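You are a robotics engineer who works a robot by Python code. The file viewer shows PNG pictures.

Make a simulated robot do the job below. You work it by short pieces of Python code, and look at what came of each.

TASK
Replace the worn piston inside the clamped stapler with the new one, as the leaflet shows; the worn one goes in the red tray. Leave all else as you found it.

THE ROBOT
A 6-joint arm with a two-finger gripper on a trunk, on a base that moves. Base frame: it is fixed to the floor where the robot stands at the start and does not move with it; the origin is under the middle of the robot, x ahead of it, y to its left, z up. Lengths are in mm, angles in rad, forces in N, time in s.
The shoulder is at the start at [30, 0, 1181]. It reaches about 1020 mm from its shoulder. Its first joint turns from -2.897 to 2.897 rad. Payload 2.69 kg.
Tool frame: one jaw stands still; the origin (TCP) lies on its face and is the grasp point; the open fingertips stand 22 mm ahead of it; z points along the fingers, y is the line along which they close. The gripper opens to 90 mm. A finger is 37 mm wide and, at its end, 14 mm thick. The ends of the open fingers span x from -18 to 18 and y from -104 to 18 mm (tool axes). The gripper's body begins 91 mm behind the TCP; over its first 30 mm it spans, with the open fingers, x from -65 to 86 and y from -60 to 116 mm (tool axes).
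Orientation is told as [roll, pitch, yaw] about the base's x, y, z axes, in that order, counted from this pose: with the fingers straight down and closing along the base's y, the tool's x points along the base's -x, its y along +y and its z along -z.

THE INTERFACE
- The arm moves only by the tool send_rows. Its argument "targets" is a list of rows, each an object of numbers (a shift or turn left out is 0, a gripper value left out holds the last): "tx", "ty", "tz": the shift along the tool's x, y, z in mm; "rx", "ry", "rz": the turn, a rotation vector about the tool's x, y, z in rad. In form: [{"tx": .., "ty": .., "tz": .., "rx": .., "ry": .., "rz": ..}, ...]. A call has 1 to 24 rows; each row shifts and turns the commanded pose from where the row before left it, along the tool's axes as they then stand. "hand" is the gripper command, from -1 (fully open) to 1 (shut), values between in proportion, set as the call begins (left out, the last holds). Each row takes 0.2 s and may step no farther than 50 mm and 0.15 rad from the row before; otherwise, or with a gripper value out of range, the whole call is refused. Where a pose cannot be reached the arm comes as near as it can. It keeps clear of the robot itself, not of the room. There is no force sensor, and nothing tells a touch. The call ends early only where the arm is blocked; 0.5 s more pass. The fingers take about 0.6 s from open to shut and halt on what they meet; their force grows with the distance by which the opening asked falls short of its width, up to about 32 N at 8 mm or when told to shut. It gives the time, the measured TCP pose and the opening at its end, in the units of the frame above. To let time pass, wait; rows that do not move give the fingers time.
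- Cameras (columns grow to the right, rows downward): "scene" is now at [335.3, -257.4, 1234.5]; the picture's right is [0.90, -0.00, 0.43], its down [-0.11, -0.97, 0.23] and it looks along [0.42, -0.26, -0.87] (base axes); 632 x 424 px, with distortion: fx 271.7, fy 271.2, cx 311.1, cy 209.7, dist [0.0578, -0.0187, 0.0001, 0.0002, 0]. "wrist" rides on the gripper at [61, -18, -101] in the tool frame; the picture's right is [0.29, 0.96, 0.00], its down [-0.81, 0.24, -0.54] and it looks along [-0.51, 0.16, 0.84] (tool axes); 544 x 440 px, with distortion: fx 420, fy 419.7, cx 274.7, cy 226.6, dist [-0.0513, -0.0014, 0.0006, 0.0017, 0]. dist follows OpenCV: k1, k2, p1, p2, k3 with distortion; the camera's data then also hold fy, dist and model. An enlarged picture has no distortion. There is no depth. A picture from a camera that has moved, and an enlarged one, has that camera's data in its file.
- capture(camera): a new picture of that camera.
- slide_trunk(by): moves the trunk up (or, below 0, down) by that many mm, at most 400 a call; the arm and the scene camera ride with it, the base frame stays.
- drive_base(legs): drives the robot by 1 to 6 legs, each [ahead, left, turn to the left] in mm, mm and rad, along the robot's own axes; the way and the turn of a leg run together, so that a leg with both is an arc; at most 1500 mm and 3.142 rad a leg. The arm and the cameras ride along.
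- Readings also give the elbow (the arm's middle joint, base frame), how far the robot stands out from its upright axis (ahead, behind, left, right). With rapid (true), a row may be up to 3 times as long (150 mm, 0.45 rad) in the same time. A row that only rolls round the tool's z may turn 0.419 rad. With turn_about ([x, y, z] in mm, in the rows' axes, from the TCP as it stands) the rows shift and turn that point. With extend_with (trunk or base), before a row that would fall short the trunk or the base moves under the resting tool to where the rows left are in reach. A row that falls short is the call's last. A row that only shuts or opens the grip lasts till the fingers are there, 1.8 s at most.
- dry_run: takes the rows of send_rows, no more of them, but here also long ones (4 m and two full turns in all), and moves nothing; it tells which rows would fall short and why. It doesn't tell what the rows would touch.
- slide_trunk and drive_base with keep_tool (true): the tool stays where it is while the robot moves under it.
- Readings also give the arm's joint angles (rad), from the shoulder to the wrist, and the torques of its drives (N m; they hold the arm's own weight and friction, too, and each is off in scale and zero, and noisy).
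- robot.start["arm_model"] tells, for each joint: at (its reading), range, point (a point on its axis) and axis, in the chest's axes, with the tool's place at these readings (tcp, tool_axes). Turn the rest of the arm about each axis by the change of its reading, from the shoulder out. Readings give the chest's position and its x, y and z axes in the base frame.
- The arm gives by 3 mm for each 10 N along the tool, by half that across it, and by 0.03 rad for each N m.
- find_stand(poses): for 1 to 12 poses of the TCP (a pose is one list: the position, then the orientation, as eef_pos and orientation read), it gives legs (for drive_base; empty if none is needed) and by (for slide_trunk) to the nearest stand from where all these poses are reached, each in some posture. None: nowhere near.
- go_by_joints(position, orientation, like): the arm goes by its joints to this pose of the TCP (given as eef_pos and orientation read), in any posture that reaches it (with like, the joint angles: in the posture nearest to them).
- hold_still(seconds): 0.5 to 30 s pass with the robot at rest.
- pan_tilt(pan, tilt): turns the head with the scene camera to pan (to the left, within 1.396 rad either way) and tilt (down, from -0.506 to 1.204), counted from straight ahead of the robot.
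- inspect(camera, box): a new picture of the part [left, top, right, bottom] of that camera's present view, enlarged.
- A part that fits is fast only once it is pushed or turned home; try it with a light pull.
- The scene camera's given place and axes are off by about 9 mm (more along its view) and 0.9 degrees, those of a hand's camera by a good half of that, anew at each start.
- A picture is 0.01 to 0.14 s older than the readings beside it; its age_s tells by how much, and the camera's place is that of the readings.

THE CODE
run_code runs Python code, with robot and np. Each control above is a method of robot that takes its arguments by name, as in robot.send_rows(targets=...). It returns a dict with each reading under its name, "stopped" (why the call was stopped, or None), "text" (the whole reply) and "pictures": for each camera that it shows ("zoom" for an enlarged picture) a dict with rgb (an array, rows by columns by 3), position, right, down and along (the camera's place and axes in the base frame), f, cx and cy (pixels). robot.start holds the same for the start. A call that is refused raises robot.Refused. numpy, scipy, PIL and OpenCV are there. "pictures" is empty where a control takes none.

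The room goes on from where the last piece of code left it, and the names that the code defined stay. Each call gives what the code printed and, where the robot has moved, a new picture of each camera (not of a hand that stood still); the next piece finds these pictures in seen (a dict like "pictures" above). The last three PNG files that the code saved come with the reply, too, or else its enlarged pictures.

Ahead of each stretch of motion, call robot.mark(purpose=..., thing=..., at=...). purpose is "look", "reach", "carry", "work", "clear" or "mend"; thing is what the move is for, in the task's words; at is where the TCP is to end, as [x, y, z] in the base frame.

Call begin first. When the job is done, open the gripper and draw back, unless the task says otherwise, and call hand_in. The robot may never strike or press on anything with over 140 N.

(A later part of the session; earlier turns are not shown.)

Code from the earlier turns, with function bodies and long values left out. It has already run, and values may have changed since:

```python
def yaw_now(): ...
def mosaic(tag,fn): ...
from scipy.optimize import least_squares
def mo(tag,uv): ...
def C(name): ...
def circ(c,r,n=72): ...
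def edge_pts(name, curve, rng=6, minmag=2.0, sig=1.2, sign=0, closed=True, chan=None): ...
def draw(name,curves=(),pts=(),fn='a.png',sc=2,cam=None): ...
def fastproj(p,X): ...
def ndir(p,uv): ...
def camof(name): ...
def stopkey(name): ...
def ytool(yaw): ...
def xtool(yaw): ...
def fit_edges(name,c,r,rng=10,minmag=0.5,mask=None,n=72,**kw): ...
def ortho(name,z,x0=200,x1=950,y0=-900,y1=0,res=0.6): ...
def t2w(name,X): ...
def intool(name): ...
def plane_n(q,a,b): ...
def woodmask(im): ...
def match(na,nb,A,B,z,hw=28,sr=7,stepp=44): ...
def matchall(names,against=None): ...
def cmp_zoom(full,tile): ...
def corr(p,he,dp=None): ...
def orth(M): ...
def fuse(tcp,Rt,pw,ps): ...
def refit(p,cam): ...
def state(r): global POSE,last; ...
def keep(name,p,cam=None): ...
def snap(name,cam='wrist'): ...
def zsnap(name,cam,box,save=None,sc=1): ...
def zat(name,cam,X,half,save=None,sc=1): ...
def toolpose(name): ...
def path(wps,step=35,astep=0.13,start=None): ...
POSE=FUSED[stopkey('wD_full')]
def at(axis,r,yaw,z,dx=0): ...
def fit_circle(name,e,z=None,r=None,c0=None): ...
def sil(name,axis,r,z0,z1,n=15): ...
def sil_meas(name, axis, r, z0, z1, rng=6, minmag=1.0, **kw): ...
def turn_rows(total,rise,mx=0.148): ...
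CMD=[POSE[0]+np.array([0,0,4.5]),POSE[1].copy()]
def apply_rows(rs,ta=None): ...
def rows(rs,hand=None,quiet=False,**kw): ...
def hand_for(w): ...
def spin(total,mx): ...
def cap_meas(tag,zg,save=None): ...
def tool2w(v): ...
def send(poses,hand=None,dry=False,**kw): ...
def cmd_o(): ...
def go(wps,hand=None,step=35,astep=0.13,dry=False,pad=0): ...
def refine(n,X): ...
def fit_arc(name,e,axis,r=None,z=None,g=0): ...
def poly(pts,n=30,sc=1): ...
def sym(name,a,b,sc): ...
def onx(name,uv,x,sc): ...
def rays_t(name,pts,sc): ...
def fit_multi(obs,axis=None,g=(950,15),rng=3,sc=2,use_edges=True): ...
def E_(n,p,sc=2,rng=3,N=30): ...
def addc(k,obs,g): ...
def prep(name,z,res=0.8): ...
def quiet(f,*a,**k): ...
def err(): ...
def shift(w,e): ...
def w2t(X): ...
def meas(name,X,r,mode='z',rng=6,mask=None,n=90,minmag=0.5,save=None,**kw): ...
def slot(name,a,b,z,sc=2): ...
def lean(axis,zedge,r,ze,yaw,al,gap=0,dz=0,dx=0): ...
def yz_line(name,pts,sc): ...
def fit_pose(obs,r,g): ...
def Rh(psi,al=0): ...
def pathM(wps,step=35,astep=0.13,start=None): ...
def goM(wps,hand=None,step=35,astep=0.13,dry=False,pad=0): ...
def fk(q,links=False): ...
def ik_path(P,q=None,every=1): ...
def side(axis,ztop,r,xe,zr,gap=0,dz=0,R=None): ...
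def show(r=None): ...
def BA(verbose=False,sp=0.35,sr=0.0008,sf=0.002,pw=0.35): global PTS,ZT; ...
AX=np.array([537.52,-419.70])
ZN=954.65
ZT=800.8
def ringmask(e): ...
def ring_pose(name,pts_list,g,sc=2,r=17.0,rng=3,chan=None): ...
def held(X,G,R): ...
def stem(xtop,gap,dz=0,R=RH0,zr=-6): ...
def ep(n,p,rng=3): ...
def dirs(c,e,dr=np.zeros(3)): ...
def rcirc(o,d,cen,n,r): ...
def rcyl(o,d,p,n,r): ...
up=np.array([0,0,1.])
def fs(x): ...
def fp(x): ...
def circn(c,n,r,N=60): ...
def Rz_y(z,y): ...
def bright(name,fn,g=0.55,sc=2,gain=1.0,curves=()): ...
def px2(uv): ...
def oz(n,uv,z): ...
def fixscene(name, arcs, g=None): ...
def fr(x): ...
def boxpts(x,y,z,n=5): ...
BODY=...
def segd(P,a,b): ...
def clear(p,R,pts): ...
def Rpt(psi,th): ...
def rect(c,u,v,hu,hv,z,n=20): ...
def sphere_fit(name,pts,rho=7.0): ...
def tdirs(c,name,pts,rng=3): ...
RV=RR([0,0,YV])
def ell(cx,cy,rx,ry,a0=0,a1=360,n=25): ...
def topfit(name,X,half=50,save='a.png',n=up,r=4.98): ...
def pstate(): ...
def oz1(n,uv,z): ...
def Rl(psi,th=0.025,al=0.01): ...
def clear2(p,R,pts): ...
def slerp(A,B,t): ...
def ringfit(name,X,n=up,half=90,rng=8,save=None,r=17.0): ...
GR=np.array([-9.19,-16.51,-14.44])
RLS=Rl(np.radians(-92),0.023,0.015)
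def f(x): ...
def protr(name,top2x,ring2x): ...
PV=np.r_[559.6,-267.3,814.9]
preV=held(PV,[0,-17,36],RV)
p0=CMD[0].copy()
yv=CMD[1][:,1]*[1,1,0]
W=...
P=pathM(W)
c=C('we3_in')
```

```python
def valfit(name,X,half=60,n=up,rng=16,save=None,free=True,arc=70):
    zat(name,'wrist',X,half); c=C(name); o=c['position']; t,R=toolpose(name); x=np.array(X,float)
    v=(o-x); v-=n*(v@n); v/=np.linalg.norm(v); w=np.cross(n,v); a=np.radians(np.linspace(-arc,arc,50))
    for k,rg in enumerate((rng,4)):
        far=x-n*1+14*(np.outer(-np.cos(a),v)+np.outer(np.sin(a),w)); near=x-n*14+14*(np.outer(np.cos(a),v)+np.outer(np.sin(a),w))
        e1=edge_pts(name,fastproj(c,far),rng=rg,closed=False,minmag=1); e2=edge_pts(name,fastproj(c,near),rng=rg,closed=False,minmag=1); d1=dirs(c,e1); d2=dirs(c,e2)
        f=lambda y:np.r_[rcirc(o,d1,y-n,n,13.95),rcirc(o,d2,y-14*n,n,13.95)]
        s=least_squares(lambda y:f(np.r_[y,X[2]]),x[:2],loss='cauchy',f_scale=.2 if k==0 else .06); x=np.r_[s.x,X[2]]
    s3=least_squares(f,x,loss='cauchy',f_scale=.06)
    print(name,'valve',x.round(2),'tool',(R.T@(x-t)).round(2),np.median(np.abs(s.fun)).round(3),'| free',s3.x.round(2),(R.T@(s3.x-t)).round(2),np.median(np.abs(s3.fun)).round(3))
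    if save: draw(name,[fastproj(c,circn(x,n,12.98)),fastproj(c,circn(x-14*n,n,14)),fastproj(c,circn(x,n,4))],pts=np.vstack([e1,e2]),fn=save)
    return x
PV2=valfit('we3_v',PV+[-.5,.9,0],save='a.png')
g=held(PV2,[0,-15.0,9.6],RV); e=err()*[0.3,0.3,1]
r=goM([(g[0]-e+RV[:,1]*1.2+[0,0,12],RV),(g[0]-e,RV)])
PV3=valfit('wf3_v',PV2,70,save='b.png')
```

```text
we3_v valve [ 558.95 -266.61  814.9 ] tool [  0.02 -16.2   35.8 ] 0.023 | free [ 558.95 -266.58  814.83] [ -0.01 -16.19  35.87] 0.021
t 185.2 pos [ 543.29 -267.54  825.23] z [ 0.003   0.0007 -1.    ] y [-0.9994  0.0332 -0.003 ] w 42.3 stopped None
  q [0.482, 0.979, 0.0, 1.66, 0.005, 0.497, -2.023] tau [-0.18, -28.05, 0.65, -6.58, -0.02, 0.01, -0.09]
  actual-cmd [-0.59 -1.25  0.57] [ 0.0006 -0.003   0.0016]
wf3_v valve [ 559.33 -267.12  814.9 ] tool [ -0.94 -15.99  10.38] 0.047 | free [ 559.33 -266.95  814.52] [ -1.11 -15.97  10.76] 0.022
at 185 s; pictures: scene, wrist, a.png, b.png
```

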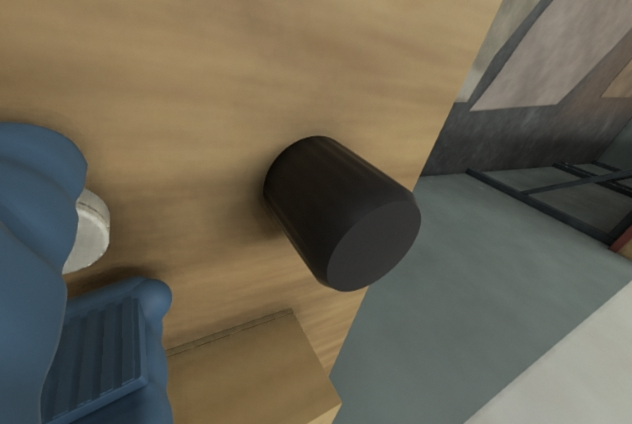

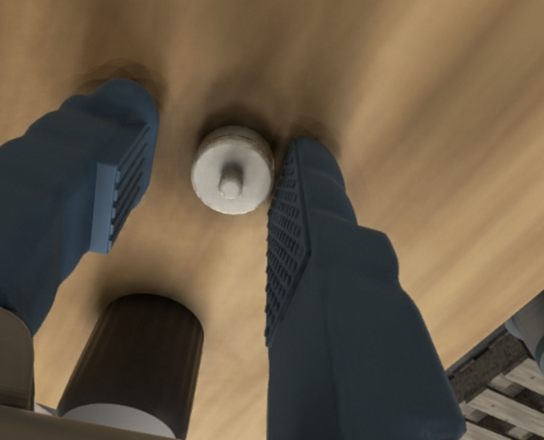

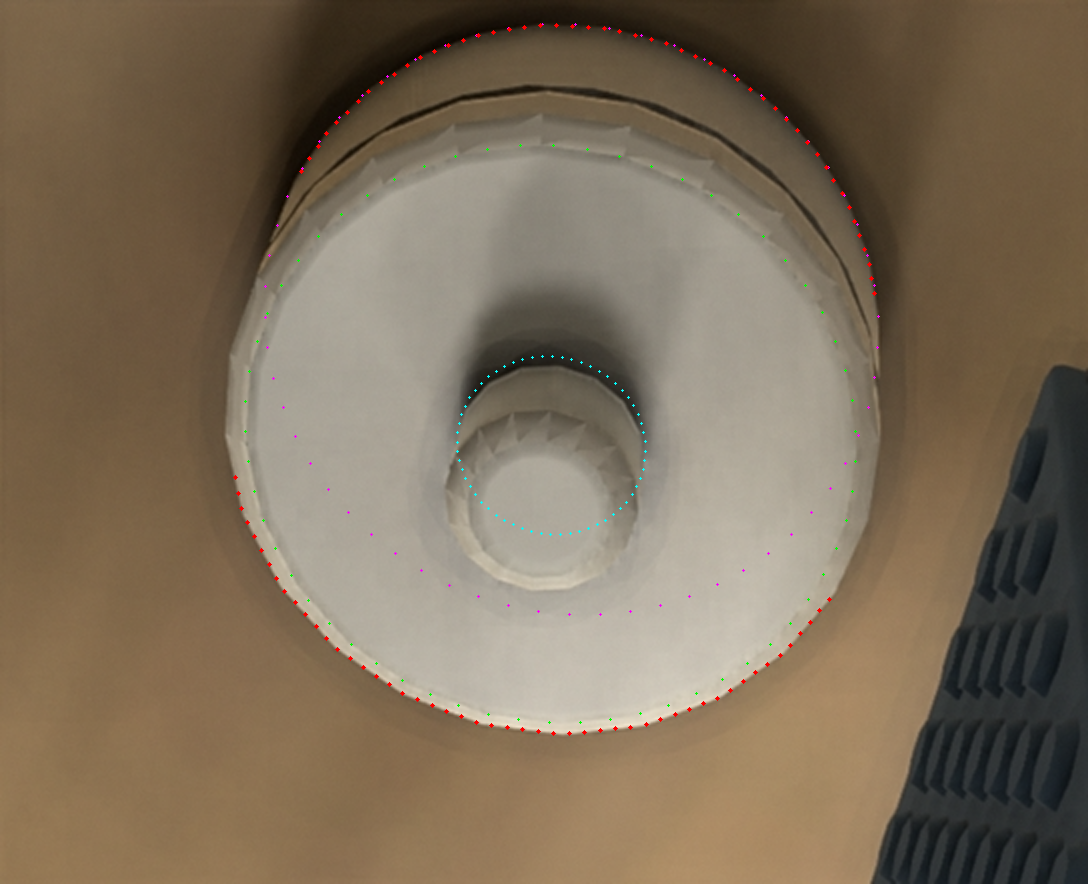

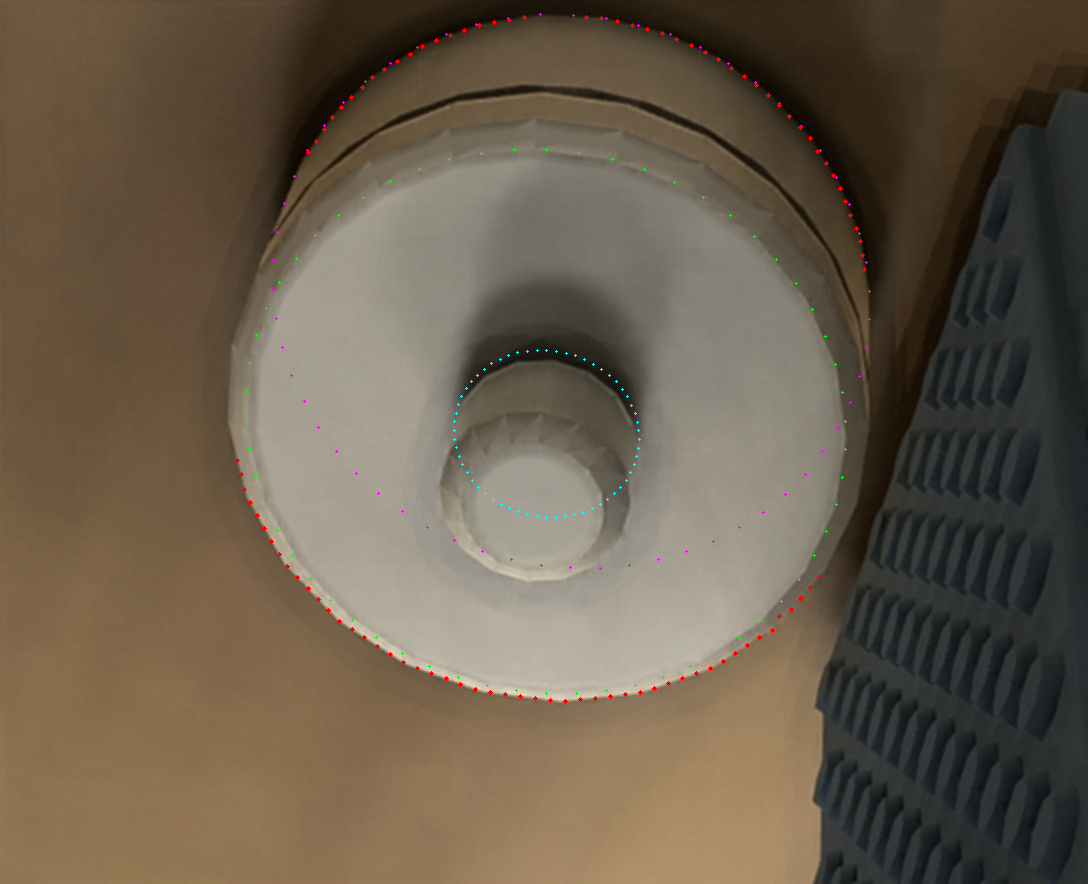

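```python
r=rows([dict(tx=-0.6,ty=-1.4,tz=2.4)])
PV4=valfit('wg3_v',PV3,70)
```

```text
t 185.8 pos [ 545.93 -266.04  822.2 ] z [ 0.0031  0.0002 -1.    ] y [-0.9994  0.0341 -0.0031] w 42.3 stopped None
  q [0.478, 0.988, 0.0, 1.651, 0.005, 0.499, -2.019] tau [-0.58, -28.08, 0.72, -6.61, -0.03, 0.0, -0.12]
  actual-cmd [ 0.63 -0.3  -0.06] [ 0.0002 -0.0031  0.0006]
wg3_v valve [ 559.9  -266.48  814.9 ] tool [ -0.04 -13.95   7.34] 0.061 | free [ 559.89 -266.23  814.31] [ -0.29 -13.93   7.93] 0.019
at 186 s; pictures: scene, wrist, 869_zoom.png
```

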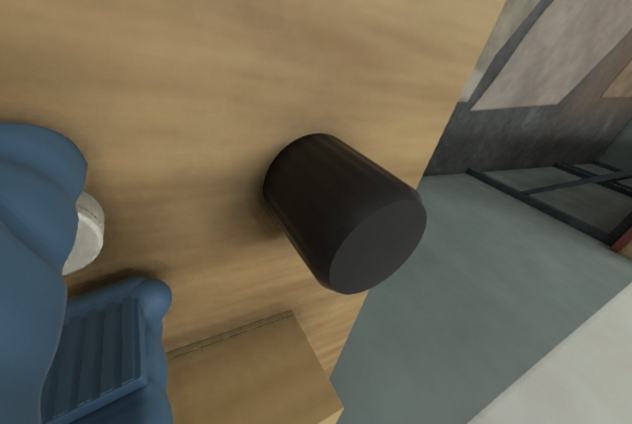

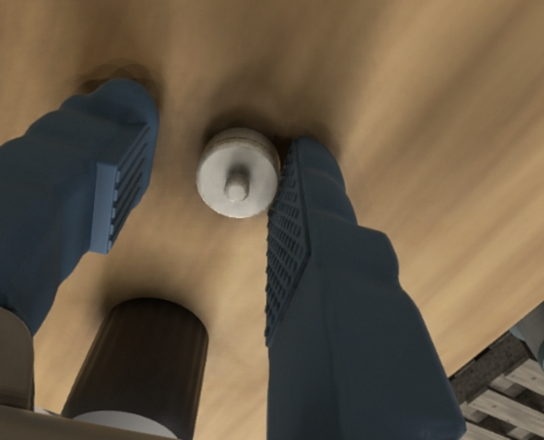

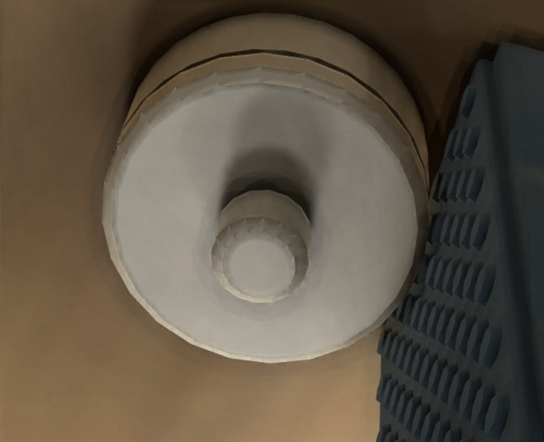

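```python
r=rows([{}],hand=hand_for(21))
GV=np.array([-0.3,-13.6,7.9])
robot.mark(purpose='carry',thing='white valve',at=list(map(float,held(np.r_[AX,976.7],GV,RV)[0])))
r=rows([dict(tz=-5),dict(tz=-13)])
X=valfit('wh3_v',POSE[0]+POSE[1]@GV,70,n=-POSE[1][:,2],rng=8,save='a.png',arc=55)
```

```text
t 187.1 pos [ 545.85 -266.2   822.27] z [ 0.0007 -0.0003 -1.    ] y [-0.9994  0.0334 -0.0007] w 26.4 stopped None
  q [0.476, 0.988, 0.0, 1.649, 0.002, 0.501, -2.016] tau [-0.64, -27.09, 0.66, -6.17, 0.11, 0.1, -0.11]
  actual-cmd [ 0.55 -0.46  0.01] [-0.0003 -0.0007  0.0014]
t 188.0 pos [ 544.51 -265.84  839.65] z [ 0.0011  0.0012 -1.    ] y [-0.9994  0.0333 -0.0011] w 26.4 stopped None
  q [0.476, 0.951, 0.0, 1.667, 0.003, 0.52, -2.018] tau [0.15, -27.43, 0.72, -7.34, 0.04, 0.11, -0.15]
  actual-cmd [-0.79 -0.1  -0.61] [ 0.0012 -0.0011  0.0015]
wh3_v valve [ 557.95 -266.1   831.77] tool [ -0.18 -13.43   7.9 ] 0.038 | free [ 557.95 -266.23  832.05] [ -0.05 -13.43   7.61] 0.022
at 188 s; pictures: scene, wrist, a.png
```

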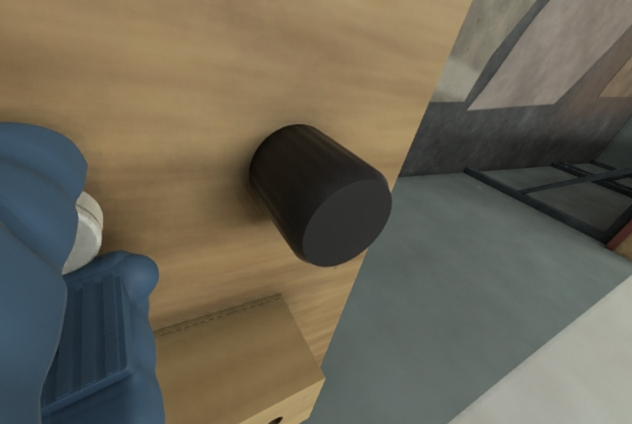

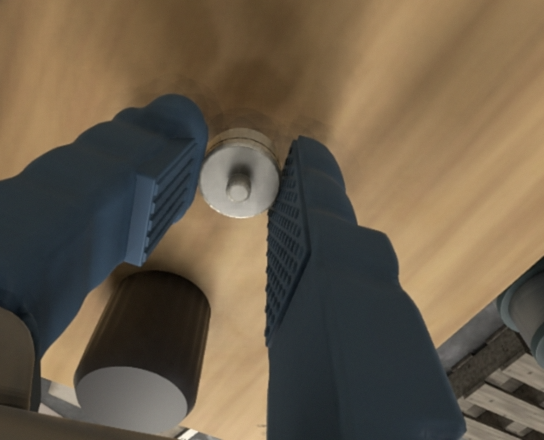

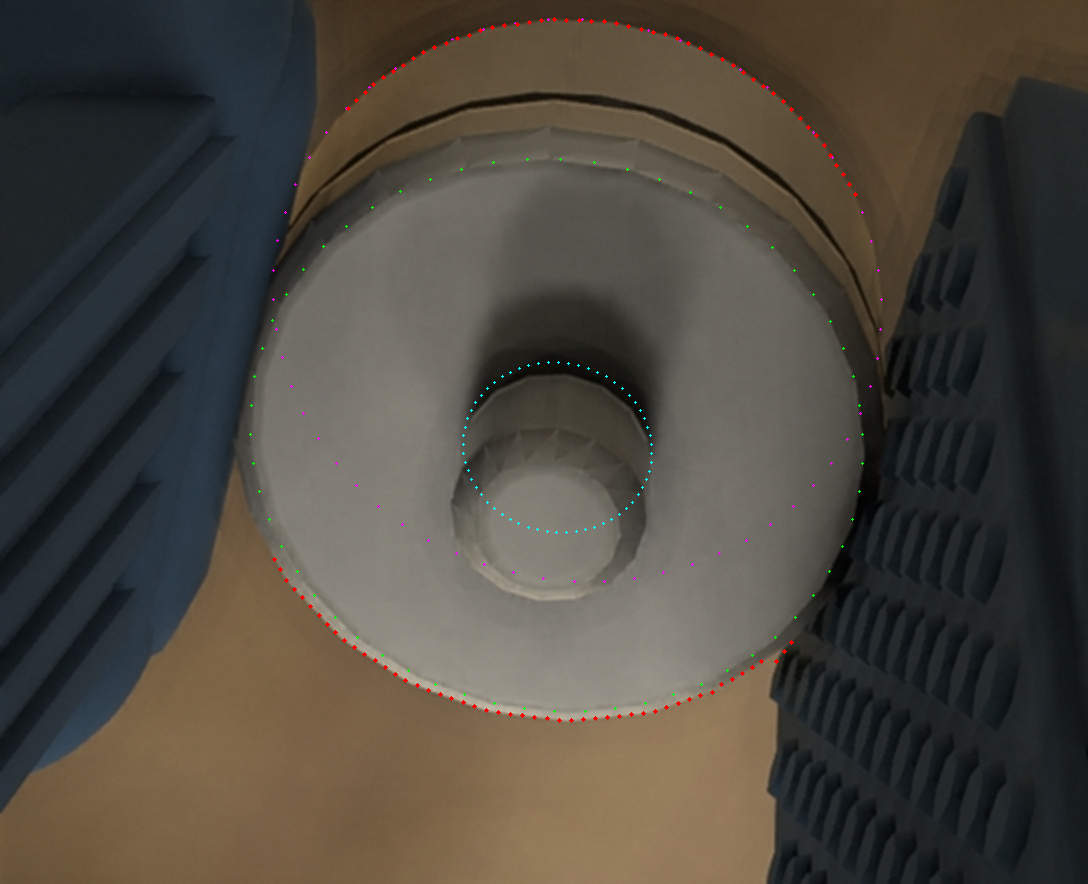

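```python
GV=np.array([-0.1,-13.43,7.7]); tg=held(np.r_[AX,971.3+7+14],GV,RV); p0=CMD[0].copy()
W=[(p0+[0,-3,85],RV,40),((538,-305,1000),RV,40),(tg[0]+[2,35,18],RV,40),(tg[0]+[0,4,12],RV),tg]
cl=[dict(clear2(p,R,BODY),neck=clear(p,R,BODY)['neck']) for p,R in pathM(W)]; print({k:min(a[k] for a in cl) for k in cl[0]})
r=goM(W)
X=valfit('wi3_v',POSE[0]+POSE[1]@GV,70,n=-POSE[1][:,2],rng=5,arc=55)
zat('wi3_in','wrist',np.r_[AX,968],85); c=C('wi3_in')
draw('wi3_in',[fastproj(c,circn(np.r_[AX,962.65],up,17)),fastproj(c,circn(np.r_[AX,ZN],up,20.5)),fastproj(c,circn(np.r_[AX,944.8],up,24))],fn='a.png')
zat('si3_in','scene',np.r_[AX,968],80,'b.png',2)
```

```text
{'handle': 37, 'table': 45, 'cap': 54, 'spr': 70, 'stem': 6, 'block': 50, 'neck': 15}
t 190.7 pos [ 522.6  -421.41  998.48] z [ 0.0009  0.0007 -1.    ] y [-0.9994  0.0333 -0.0009] w 26.4 stopped None
  q [0.709, 0.81, 0.0, 1.407, 0.002, 0.923, -2.248] tau [-0.11, -28.33, 0.64, -10.15, 0.1, 0.05, -0.14]
  actual-cmd [-1.5  -2.07 -1.52] [ 0.0007 -0.0009  0.0015]
wi3_v valve [ 536.03 -421.78  990.79] tool [ -0.07 -13.43   7.7 ] 0.022 | free [ 536.03 -421.85  990.94] [ -0.   -13.43   7.55] 0.022
at 191 s; pictures: scene, wrist, a.png, b.png
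```

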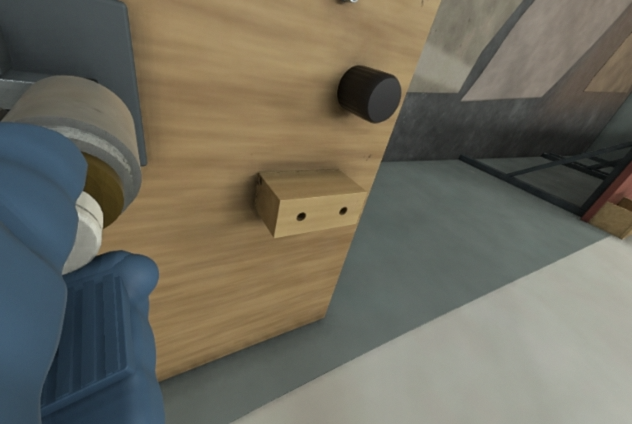

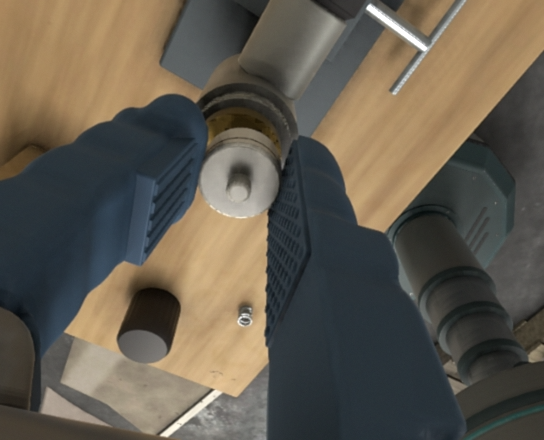

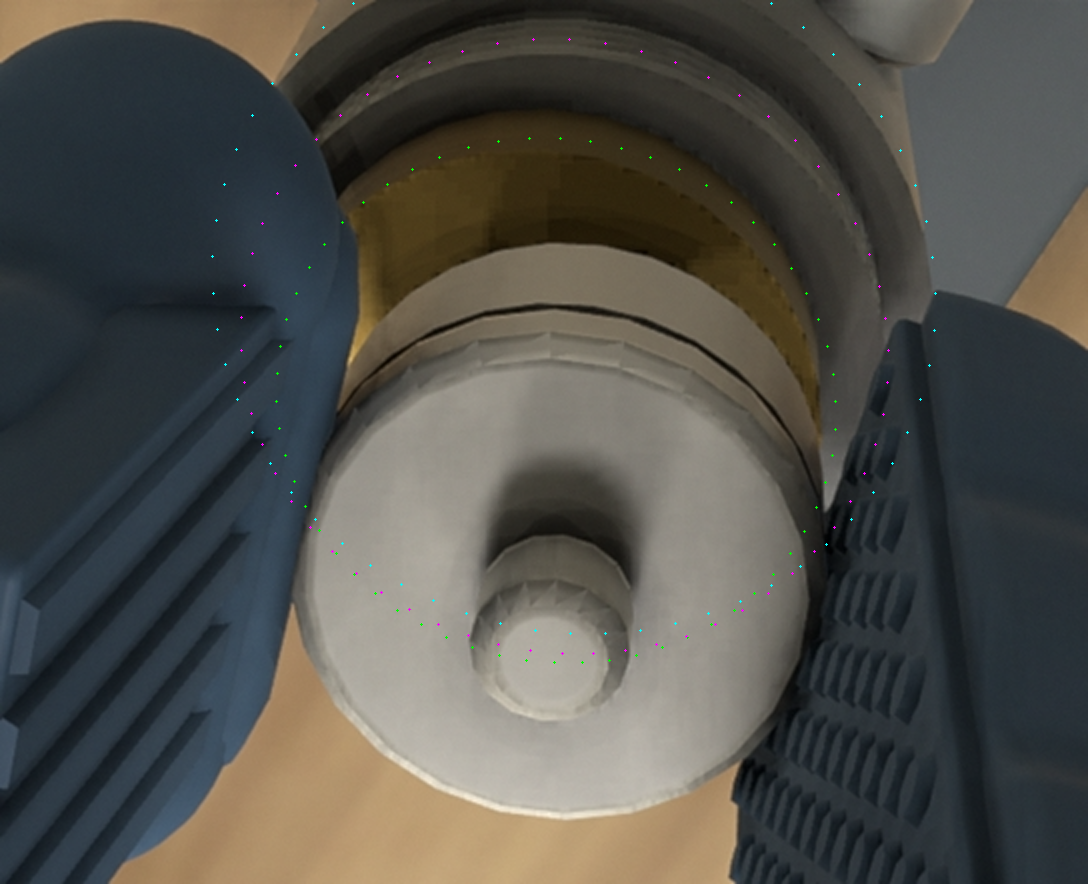

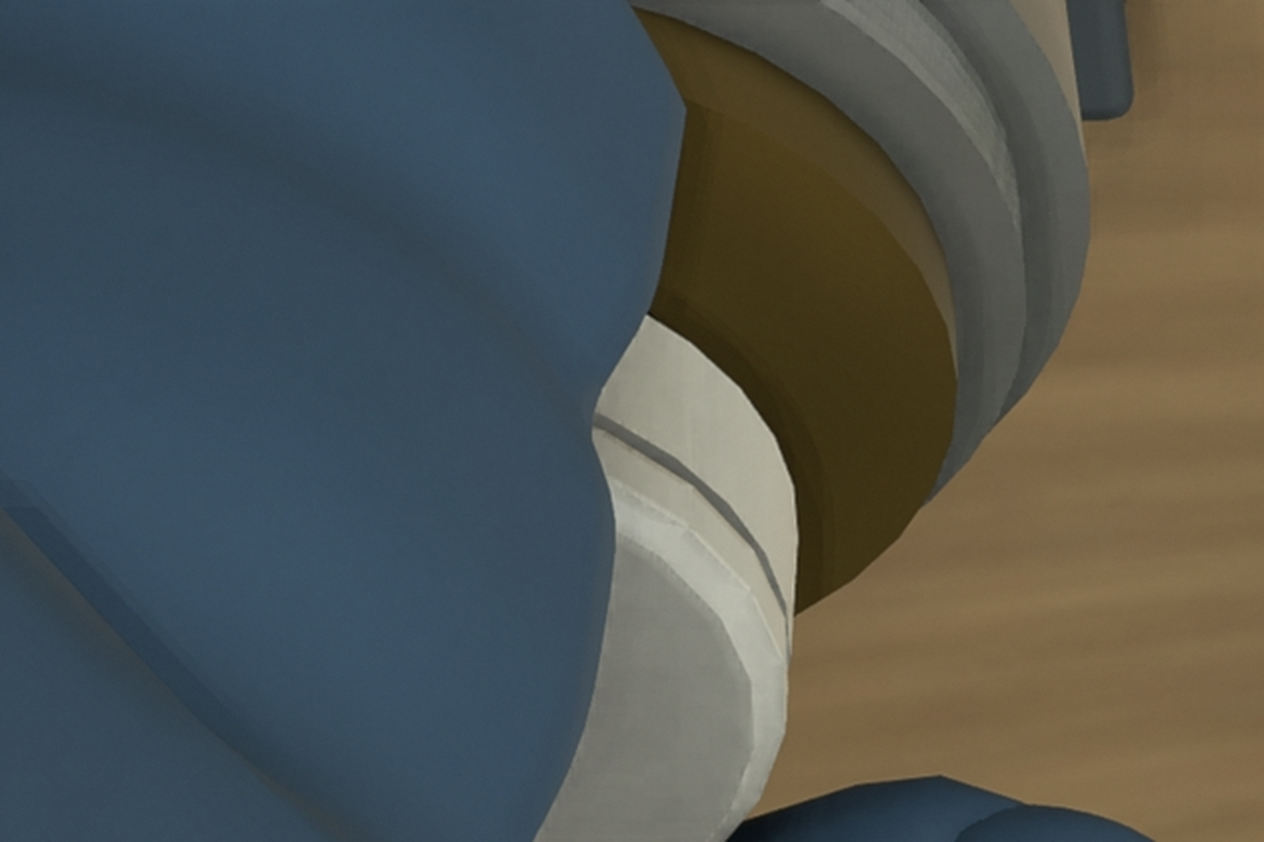

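```python
def neckfit(name,X=None,rng=8,ring=True):
    c=C(name); o=c['position']; x=np.r_[AX,ZN] if X is None else np.array(X,float)
    v=(o-x)*[1,1,0]; v/=np.linalg.norm(v); w=np.cross(up,v)
    return v,w
c=C('wi3_in'); o=c['position']
en=ep('wi3_in',[(335,135),(400,92),(470,63),(550,52),(640,62),(720,97),(790,155),(845,230),(876,310),(880,380)],2)
er=ep('wi3_in',[(352,190),(410,146),(470,121),(550,110),(630,122),(700,158),(760,215),(800,280)],2)
a=least_squares(lambda x:rcirc(o,dirs(c,en),np.r_[x,ZN],up,20.5),AX,loss='cauchy',f_scale=.06); print('neck',a.x.round(2),np.median(np.abs(a.fun)).round(3))
b=least_squares(lambda x:rcirc(o,dirs(c,er),np.r_[x,ZN],up,17),AX,loss='cauchy',f_scale=.06); print('ring',b.x.round(2),np.median(np.abs(b.fun)).round(3))
a3=least_squares(lambda x:np.r_[rcirc(o,dirs(c,en),x[:3],up,20.5)],np.r_[AX,ZN],loss='cauchy',f_scale=.06); print(a3.x.round(2))
print('valve',X.round(2))
```

```text
neck [ 537.53 -418.79] 0.028
ring [ 538.27 -418.63] 0.043
[ 537.48 -418.34  952.91]
valve [ 536.03 -421.78  990.79]
at 191 s; pictures: none, as the robot has not moved
```

```python
robot.mark(purpose='work',thing='white valve',at=list(map(float,held(np.r_[AX,976.7],GV,RV)[0])))
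p0=CMD[0].copy()
r=goM([(p0+[1.1,1.8,-4],RV)])
def neck2(name,g=None,rng=10,a0=-50,a1=75,save=None):
    zat(name,'wrist',np.r_[AX,965],85); c=C(name); o=c['position']; x=np.array(AX if g is None else g,float)
    v=(o-np.r_[x,ZN])*[1,1,0]; v/=np.linalg.norm(v); w=np.cross(up,v); a=np.radians(np.linspace(a0,a1,60)); U=np.outer(np.cos(a),v)-np.outer(np.sin(a),w)
    out=[]
    for rr,xx in ((20.5,x),(17,x+[.7,.15])):
        for rg in (rng,2.5):
            e=edge_pts(name,fastproj(c,np.r_[xx,ZN]+rr*U),rng=rg,closed=False,minmag=.6)
            s=least_squares(lambda y:rcirc(o,dirs(c,e),np.r_[y,ZN],up,rr),xx,loss='cauchy',f_scale=.08); xx=s.x
        print(name,rr,xx.round(2),np.median(np.abs(s.fun)).round(3),len(e)); out.append((xx,e))
    if save: draw(name,pts=np.vstack([e for _,e in out]),fn=save)
    return out[0][0],out[1][0]
nk,rg=neck2('wj3_in',[537.53,-418.9],rng=4,save='a.png'); print('valve',(POSE[0]+POSE[1]@GV).round(2))
```

```text
t 191.9 pos [ 523.69 -418.33  994.89] z [ 0.0019  0.0002 -1.    ] y [-0.9994  0.0332 -0.0019] w 26.4 stopped None
  q [0.705, 0.81, 0.0, 1.415, 0.002, 0.913, -2.243] tau [-0.39, -28.19, 0.73, -10.06, 0.02, 0.14, -0.1]
  actual-cmd [-1.5  -0.8  -1.11] [ 0.0002 -0.0019  0.0016]
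wj3_in 20.5 [ 537.8  -419.04] 0.021 60
wj3_in 17 [ 538.69 -418.77] 0.091 60
valve [ 537.13 -418.68  987.21]
at 192 s; pictures: scene, wrist, a.png
```

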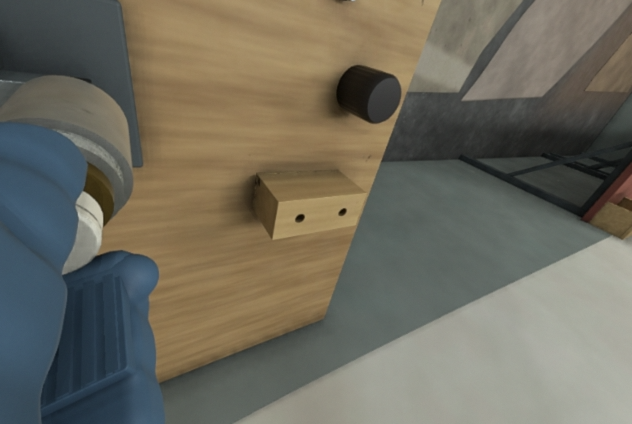

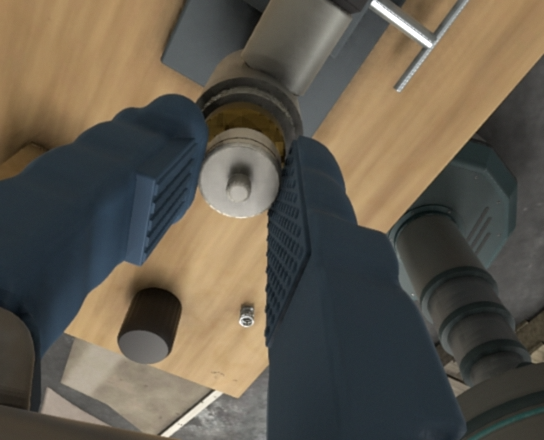

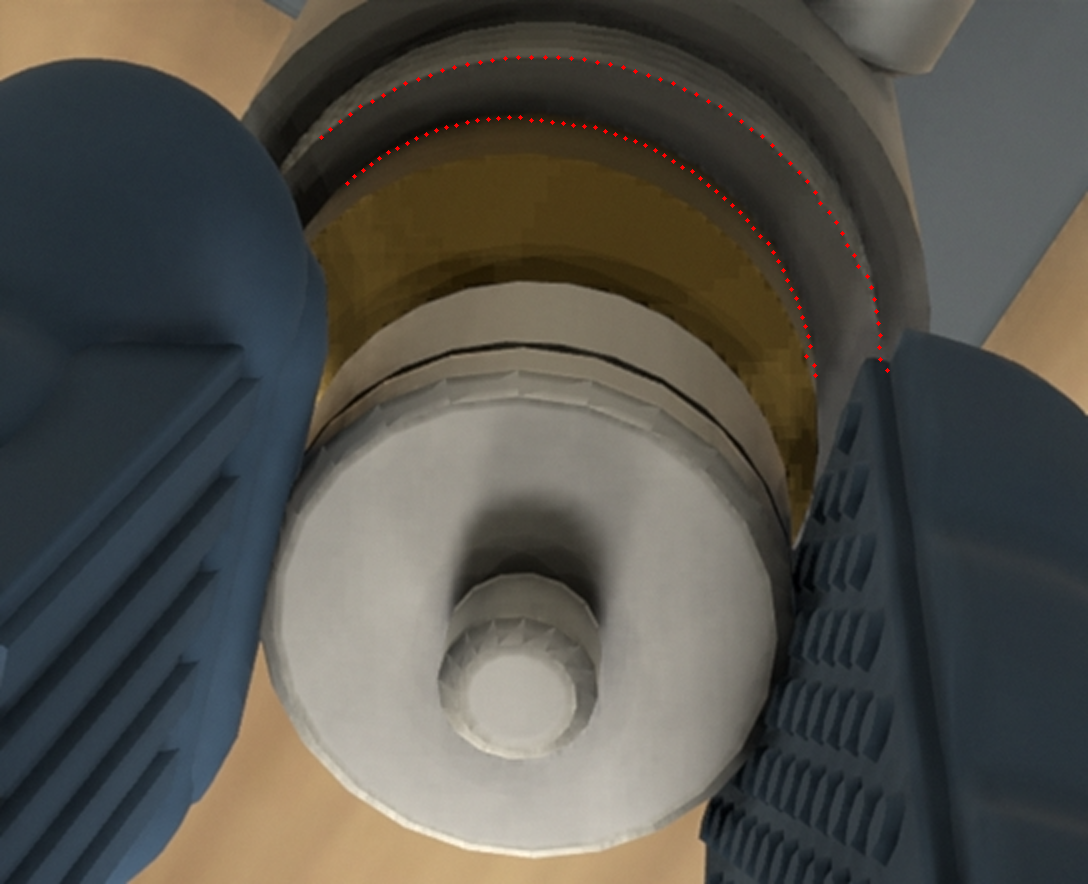

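```python
p0=CMD[0].copy()
r=goM([(p0+[0.75,-0.3,-1.5],RV),(p0+[0.75,-0.3,-4.5],RV),(p0+[0.7,-0.3,-8],RV)])
print('valve',(POSE[0]+POSE[1]@GV).round(2))
X=valfit('wk3_v',POSE[0]+POSE[1]@GV,70,n=-POSE[1][:,2],rng=5,arc=55,save='a.png')
```

```text
t 192.7 pos [ 525.1  -418.91  987.28] z [ 0.0008  0.0006 -1.    ] y [-0.9994  0.0335 -0.0008] w 26.4 stopped None
  q [0.703, 0.824, 0.0, 1.41, 0.002, 0.904, -2.241] tau [-0.14, -28.65, 0.67, -10.18, 0.03, -0.03, -0.12]
  actual-cmd [-0.8  -1.08 -0.72] [ 0.0006 -0.0008  0.0013]
valve [ 538.53 -419.25  979.59]
wk3_v valve [ 538.53 -419.29  979.59] tool [ -0.07 -13.43   7.7 ] 0.02 | free [ 538.53 -419.35  979.72] [ -0.01 -13.43   7.56] 0.02
at 193 s; pictures: scene, wrist, a.png
```

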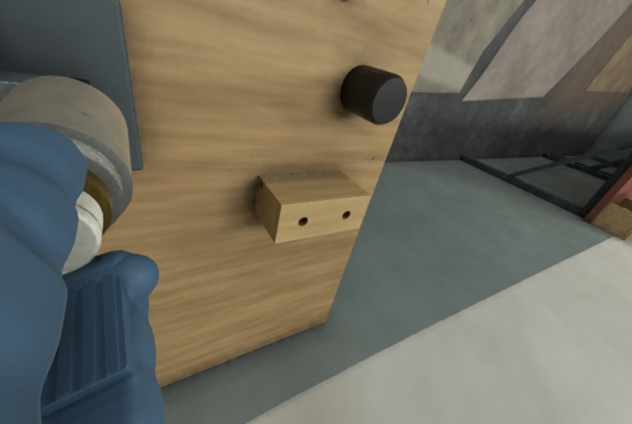

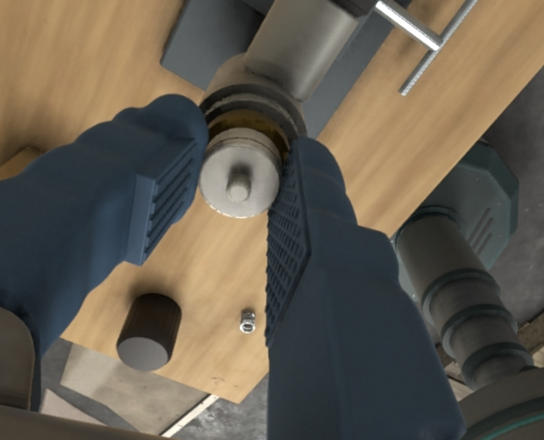

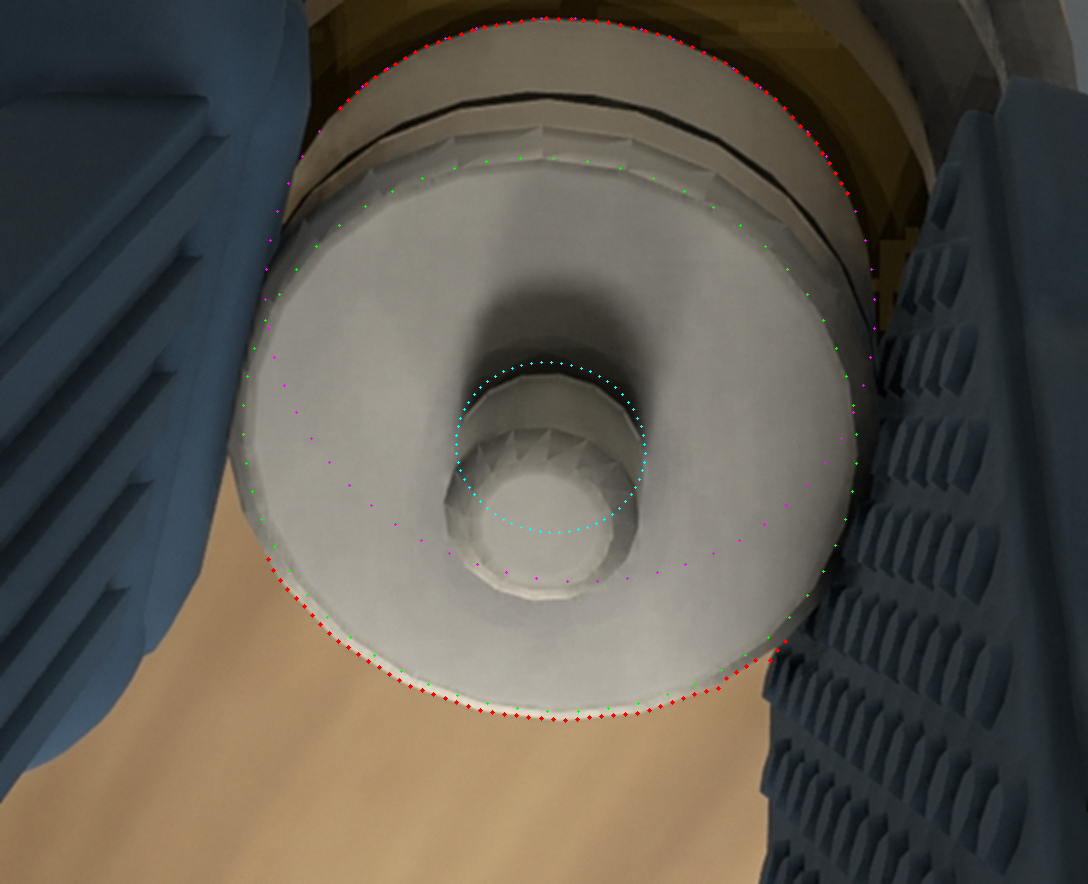

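```python
p0=CMD[0].copy()
r=goM([(p0+[-0.3,0,-2],RV),(p0+[-0.4,0,-3.8],RV)])
print('valve',(POSE[0]+POSE[1]@GV).round(2))
robot.mark(purpose='clear',thing='white valve',at=list(map(float,p0+[0,0,35])))
r=rows([{},dict(ty=0.8,tz=-2.5)],hand=hand_for(38))
XV=valfit('wl3_v',np.r_[538,-419.3,976.9],70,rng=8,arc=60,save='a.png')
nk,rg=neck2('wl3_in',[537.7,-419.1],rng=4,save='b.png')
```

```text
t 193.4 pos [ 524.33 -419.26  984.95] z [ 0.0013  0.0004 -1.    ] y [-0.9994  0.0339 -0.0013] w 26.4 stopped None
  q [0.703, 0.827, 0.0, 1.414, 0.002, 0.899, -2.243] tau [-0.54, -26.31, 0.69, -9.36, -0.01, -0.06, -0.11]
  actual-cmd [-1.17 -1.43  0.75] [ 0.0004 -0.0013  0.0009]
valve [ 537.76 -419.61  977.27]
t 194.3 pos [ 523.51 -419.48  985.11] z [-0.0001  0.0017 -1.    ] y [-0.9994  0.0341  0.0002] w 37.5 stopped None
  q [0.705, 0.826, 0.0, 1.415, 0.002, 0.901, -2.243] tau [0.1, -28.79, 0.53, -9.69, 0.1, -0.05, -0.16]
  actual-cmd [-1.19 -1.68 -1.59] [0.0017 0.0001 0.0007]
wl3_v valve [ 537.85 -419.61  976.9 ] tool [ -0.35 -14.34   8.21] 0.031 | free [ 537.85 -419.71  977.11] [ -0.25 -14.34   8.  ] 0.026
wl3_in 20.5 [ 537.51 -419.68] 0.017 60
wl3_in 17 [ 538.28 -419.48] 0.038 60
at 194 s; pictures: scene, wrist, a.png, b.png
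```

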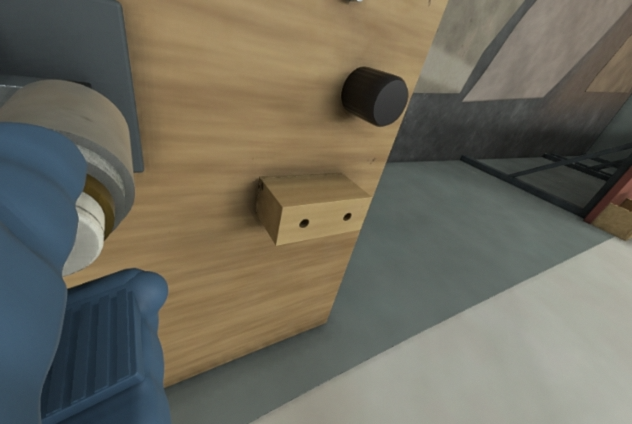

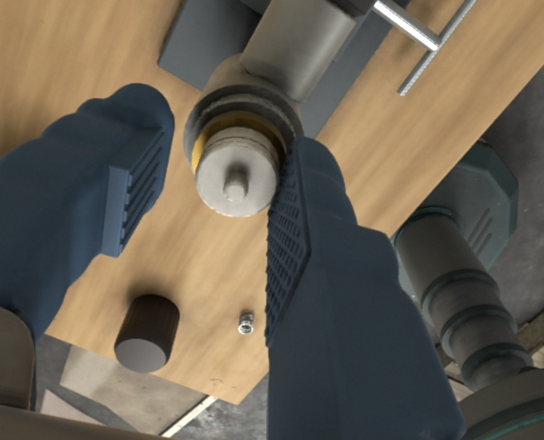

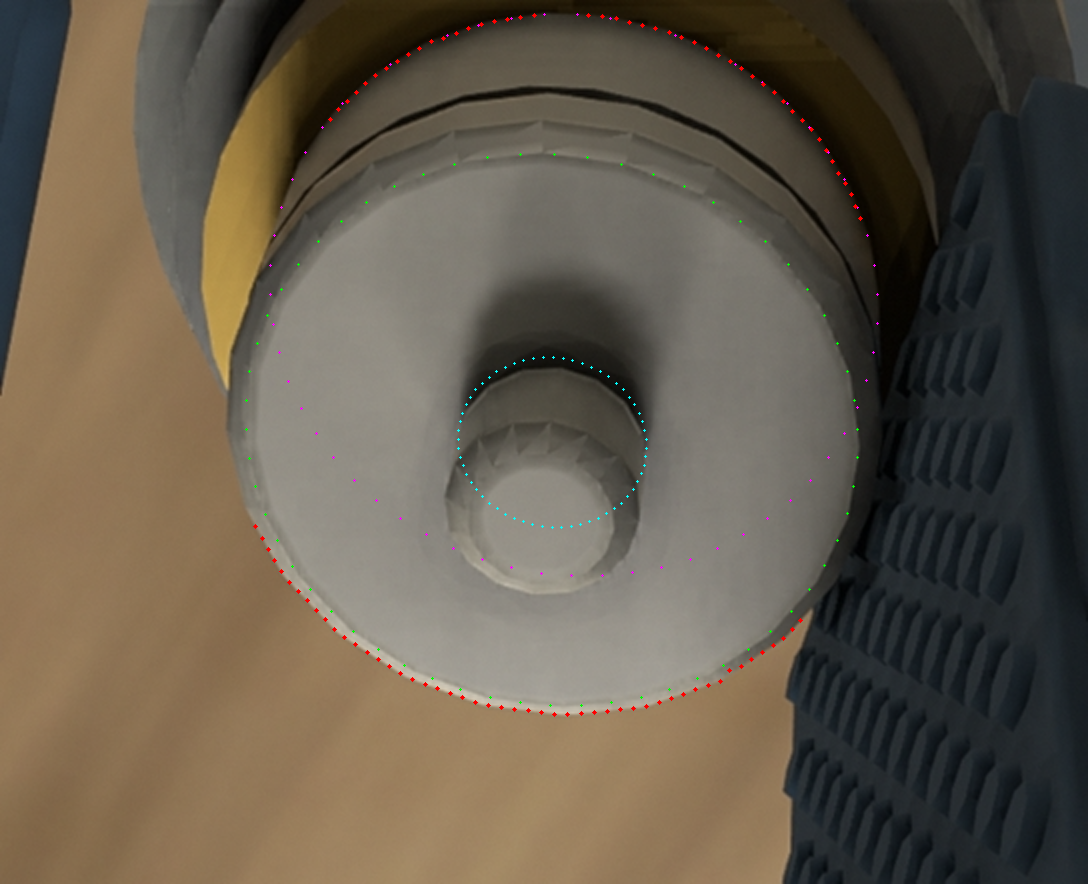

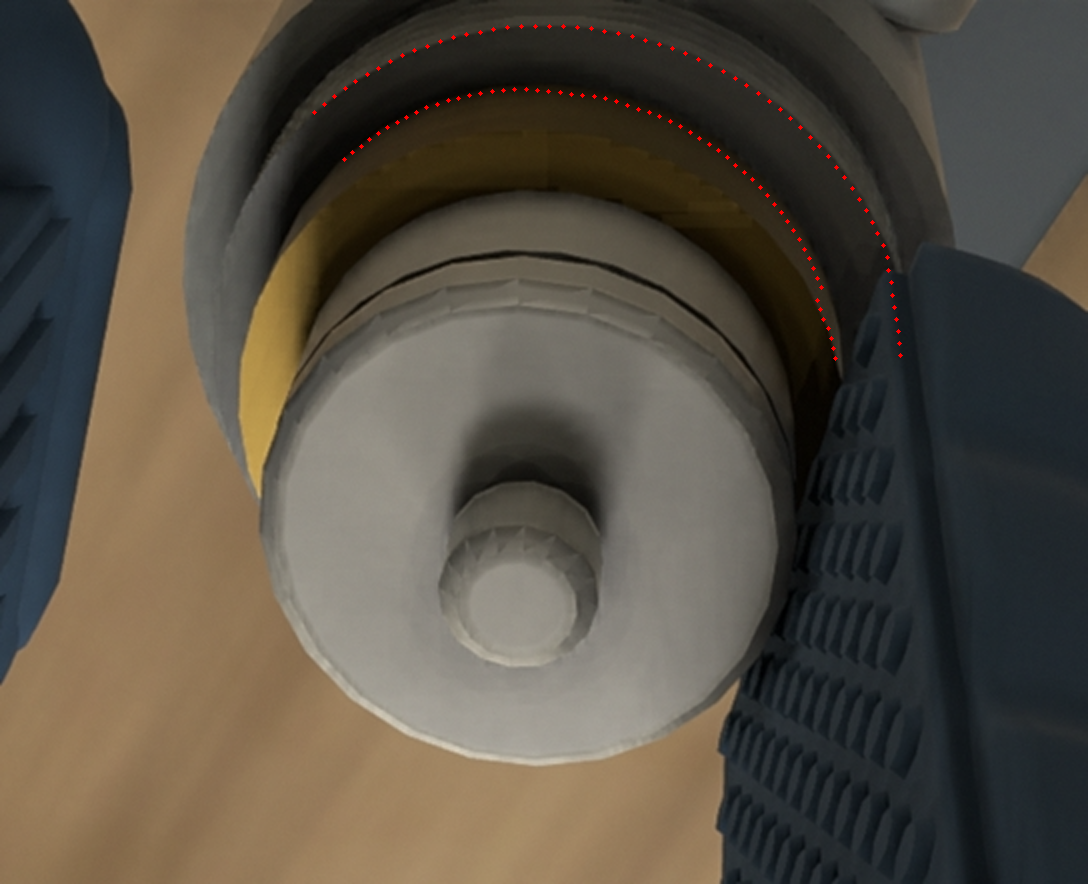

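```python
PS=np.r_[490.5,-189.75,816.3]; preS=held(PS,[0,-10,33],RV); p0=CMD[0].copy(); yv=RV[:,1]
robot.mark(purpose='reach',thing='spring',at=list(map(float,held(PS,[0,-6.8,6.4],RV)[0])))
r=goM([(p0+yv*1.0+[0,0,8],RV),(p0+yv*1.5+[0,0,32],RV)])
W=[((512,-370,1018),RV,45),((486,-215,925),RV,45),(preS[0]+[0,-3,30],RV,40),preS]
cl=[dict(clear2(p,R,BODY),neck=clear(p,R,BODY)['neck']) for p,R in pathM(W+[held(PS,[0,-6.8,6.4],RV)])]; print({k:min(a[k] for a in cl) for k in cl[0]})
r=goM(W,hand=hand_for(27))
snap('wm3_full','wrist'); snap('sm3_full','scene')
zat('wm3_in','wrist',PS,46); c=C('wm3_in')
draw('wm3_in',[fastproj(c,circn(PS,up,6.85)),fastproj(c,circn(np.r_[PS[:2],ZT+.5],up,6.85))],fn='a.png')
```

```text
t 195.2 pos [ 522.15 -419.23 1017.54] z [-0.      0.0021 -1.    ] y [-0.9994  0.034   0.0001] w 37.5 stopped None
  q [0.707, 0.777, 0.0, 1.41, 0.002, 0.953, -2.244] tau [-0.3, -27.76, 0.65, -10.44, 0.03, 0.17, -0.1]
  actual-cmd [-1.05 -1.47 -1.16] [0.0021 0.     0.0008]
{'handle': 55, 'table': 0, 'cap': 9, 'spr': 0, 'stem': 24, 'block': 119, 'neck': 33}
t 197.6 pos [ 481.44 -189.67  848.6 ] z [-0.0019  0.0031 -1.    ] y [-0.9994  0.0347  0.002 ] w 27.4 stopped None
  q [0.4, 0.822, 0.0, 1.979, 0.007, 0.34, -1.943] tau [0.39, -24.34, 0.65, -5.18, 0.1, -0.05, -0.15]
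  actual-cmd [ 0.93 -0.27 -0.7 ] [0.0031 0.0019 0.0001]
at 198 s; pictures: scene, wrist, a.png
```

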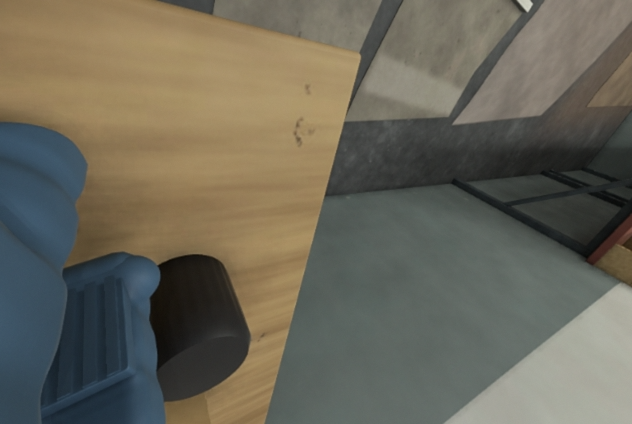

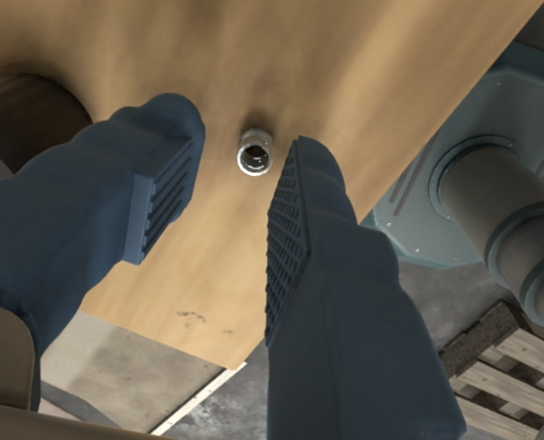

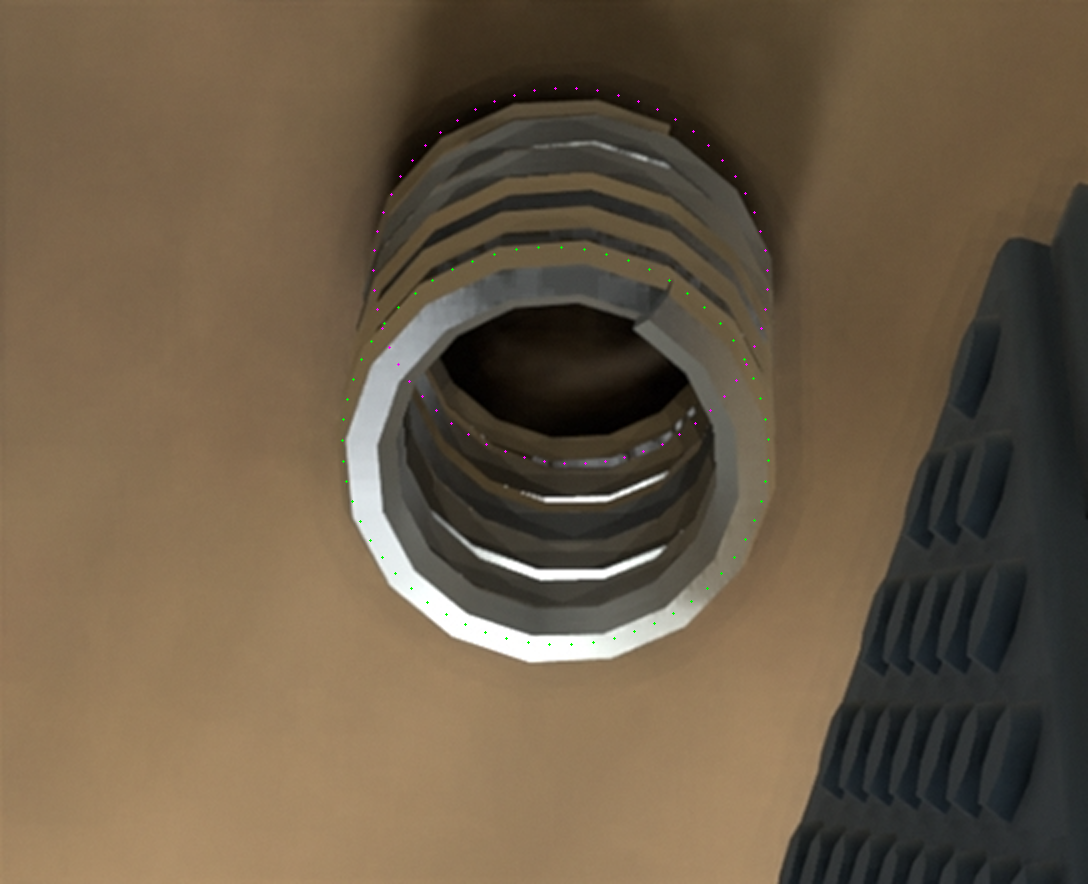

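```python
def sprfit(name,X,half=46,n=up,rng=10,save=None,af=(-80,80),an=(-20,60),r=6.85,H=15.5):
    zat(name,'wrist',X,half); c=C(name); o=c['position']; t,R=toolpose(name); x=np.array(X,float)
    v=(o-x); v-=n*(v@n); v/=np.linalg.norm(v); w=np.cross(n,v); a=np.radians(np.linspace(*af,50)); b=np.radians(np.linspace(*an,25))
    for k,rg in enumerate((rng,4)):
        far=x-n*.6+r*(np.outer(-np.cos(a),v)+np.outer(np.sin(a),w)); near=x-n*(H-.8)+r*(np.outer(np.cos(b),v)+np.outer(np.sin(b),w))
        e1=edge_pts(name,fastproj(c,far),rng=rg,closed=False,minmag=1); e2=edge_pts(name,fastproj(c,near),rng=rg,closed=False,minmag=.7); d1=dirs(c,e1); d2=dirs(c,e2)
        f=lambda y:np.r_[rcirc(o,d1,y-n*.6,n,r),rcirc(o,d2,y-(H-.8)*n,n,r)]
        s=least_squares(lambda y:f(np.r_[y,X[2]]),x[:2],loss='cauchy',f_scale=.2); x=np.r_[s.x,X[2]]
    print(name,'spring',x.round(2),'tool',(R.T@(x-t)).round(2),np.median(s.fun[:len(e1)]).round(2),np.median(s.fun[len(e1):]).round(2))
    if save: draw(name,[fastproj(c,circn(x-.6*n,n,r)),fastproj(c,circn(x-(H-.8)*n,n,r))],pts=np.vstack([e1,e2]),fn=save)
    return x
PS2=sprfit('wm3_s',PS+[-.15,.5,0],rng=5,save='a.png')
g=held(PS2,[0,-8.8,9],RV); e=err()*[0.2,0.3,0]
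r=goM([(g[0]-e+RV[:,1]*0.8+[0,0,11],RV),(g[0]-e,RV)],hand=hand_for(22))
PS3=sprfit('wn3_s',PS2,save='b.png')
```

```text
wm3_s spring [ 490.27 -188.93  816.3 ] tool [-0.95 -8.86 32.28] 0.02 0.1
t 198.4 pos [ 481.84 -188.76  825.2 ] z [ 0.0055  0.0038 -1.    ] y [-0.9994  0.034  -0.0053] w 21.0 stopped None
  q [0.4, 0.874, 0.0, 1.967, 0.021, 0.295, -1.955] tau [0.27, -25.08, 0.7, -4.72, 0.09, -0.03, -0.16]
  actual-cmd [ 0.55 -0.21 -0.1 ] [ 0.0038 -0.0055  0.0008]
wn3_s spring [ 490.61 -189.05  816.3 ] tool [ 0.03 -8.73  8.95] -0.01 -0.04
at 198 s; pictures: scene, wrist, a.png, b.png
```

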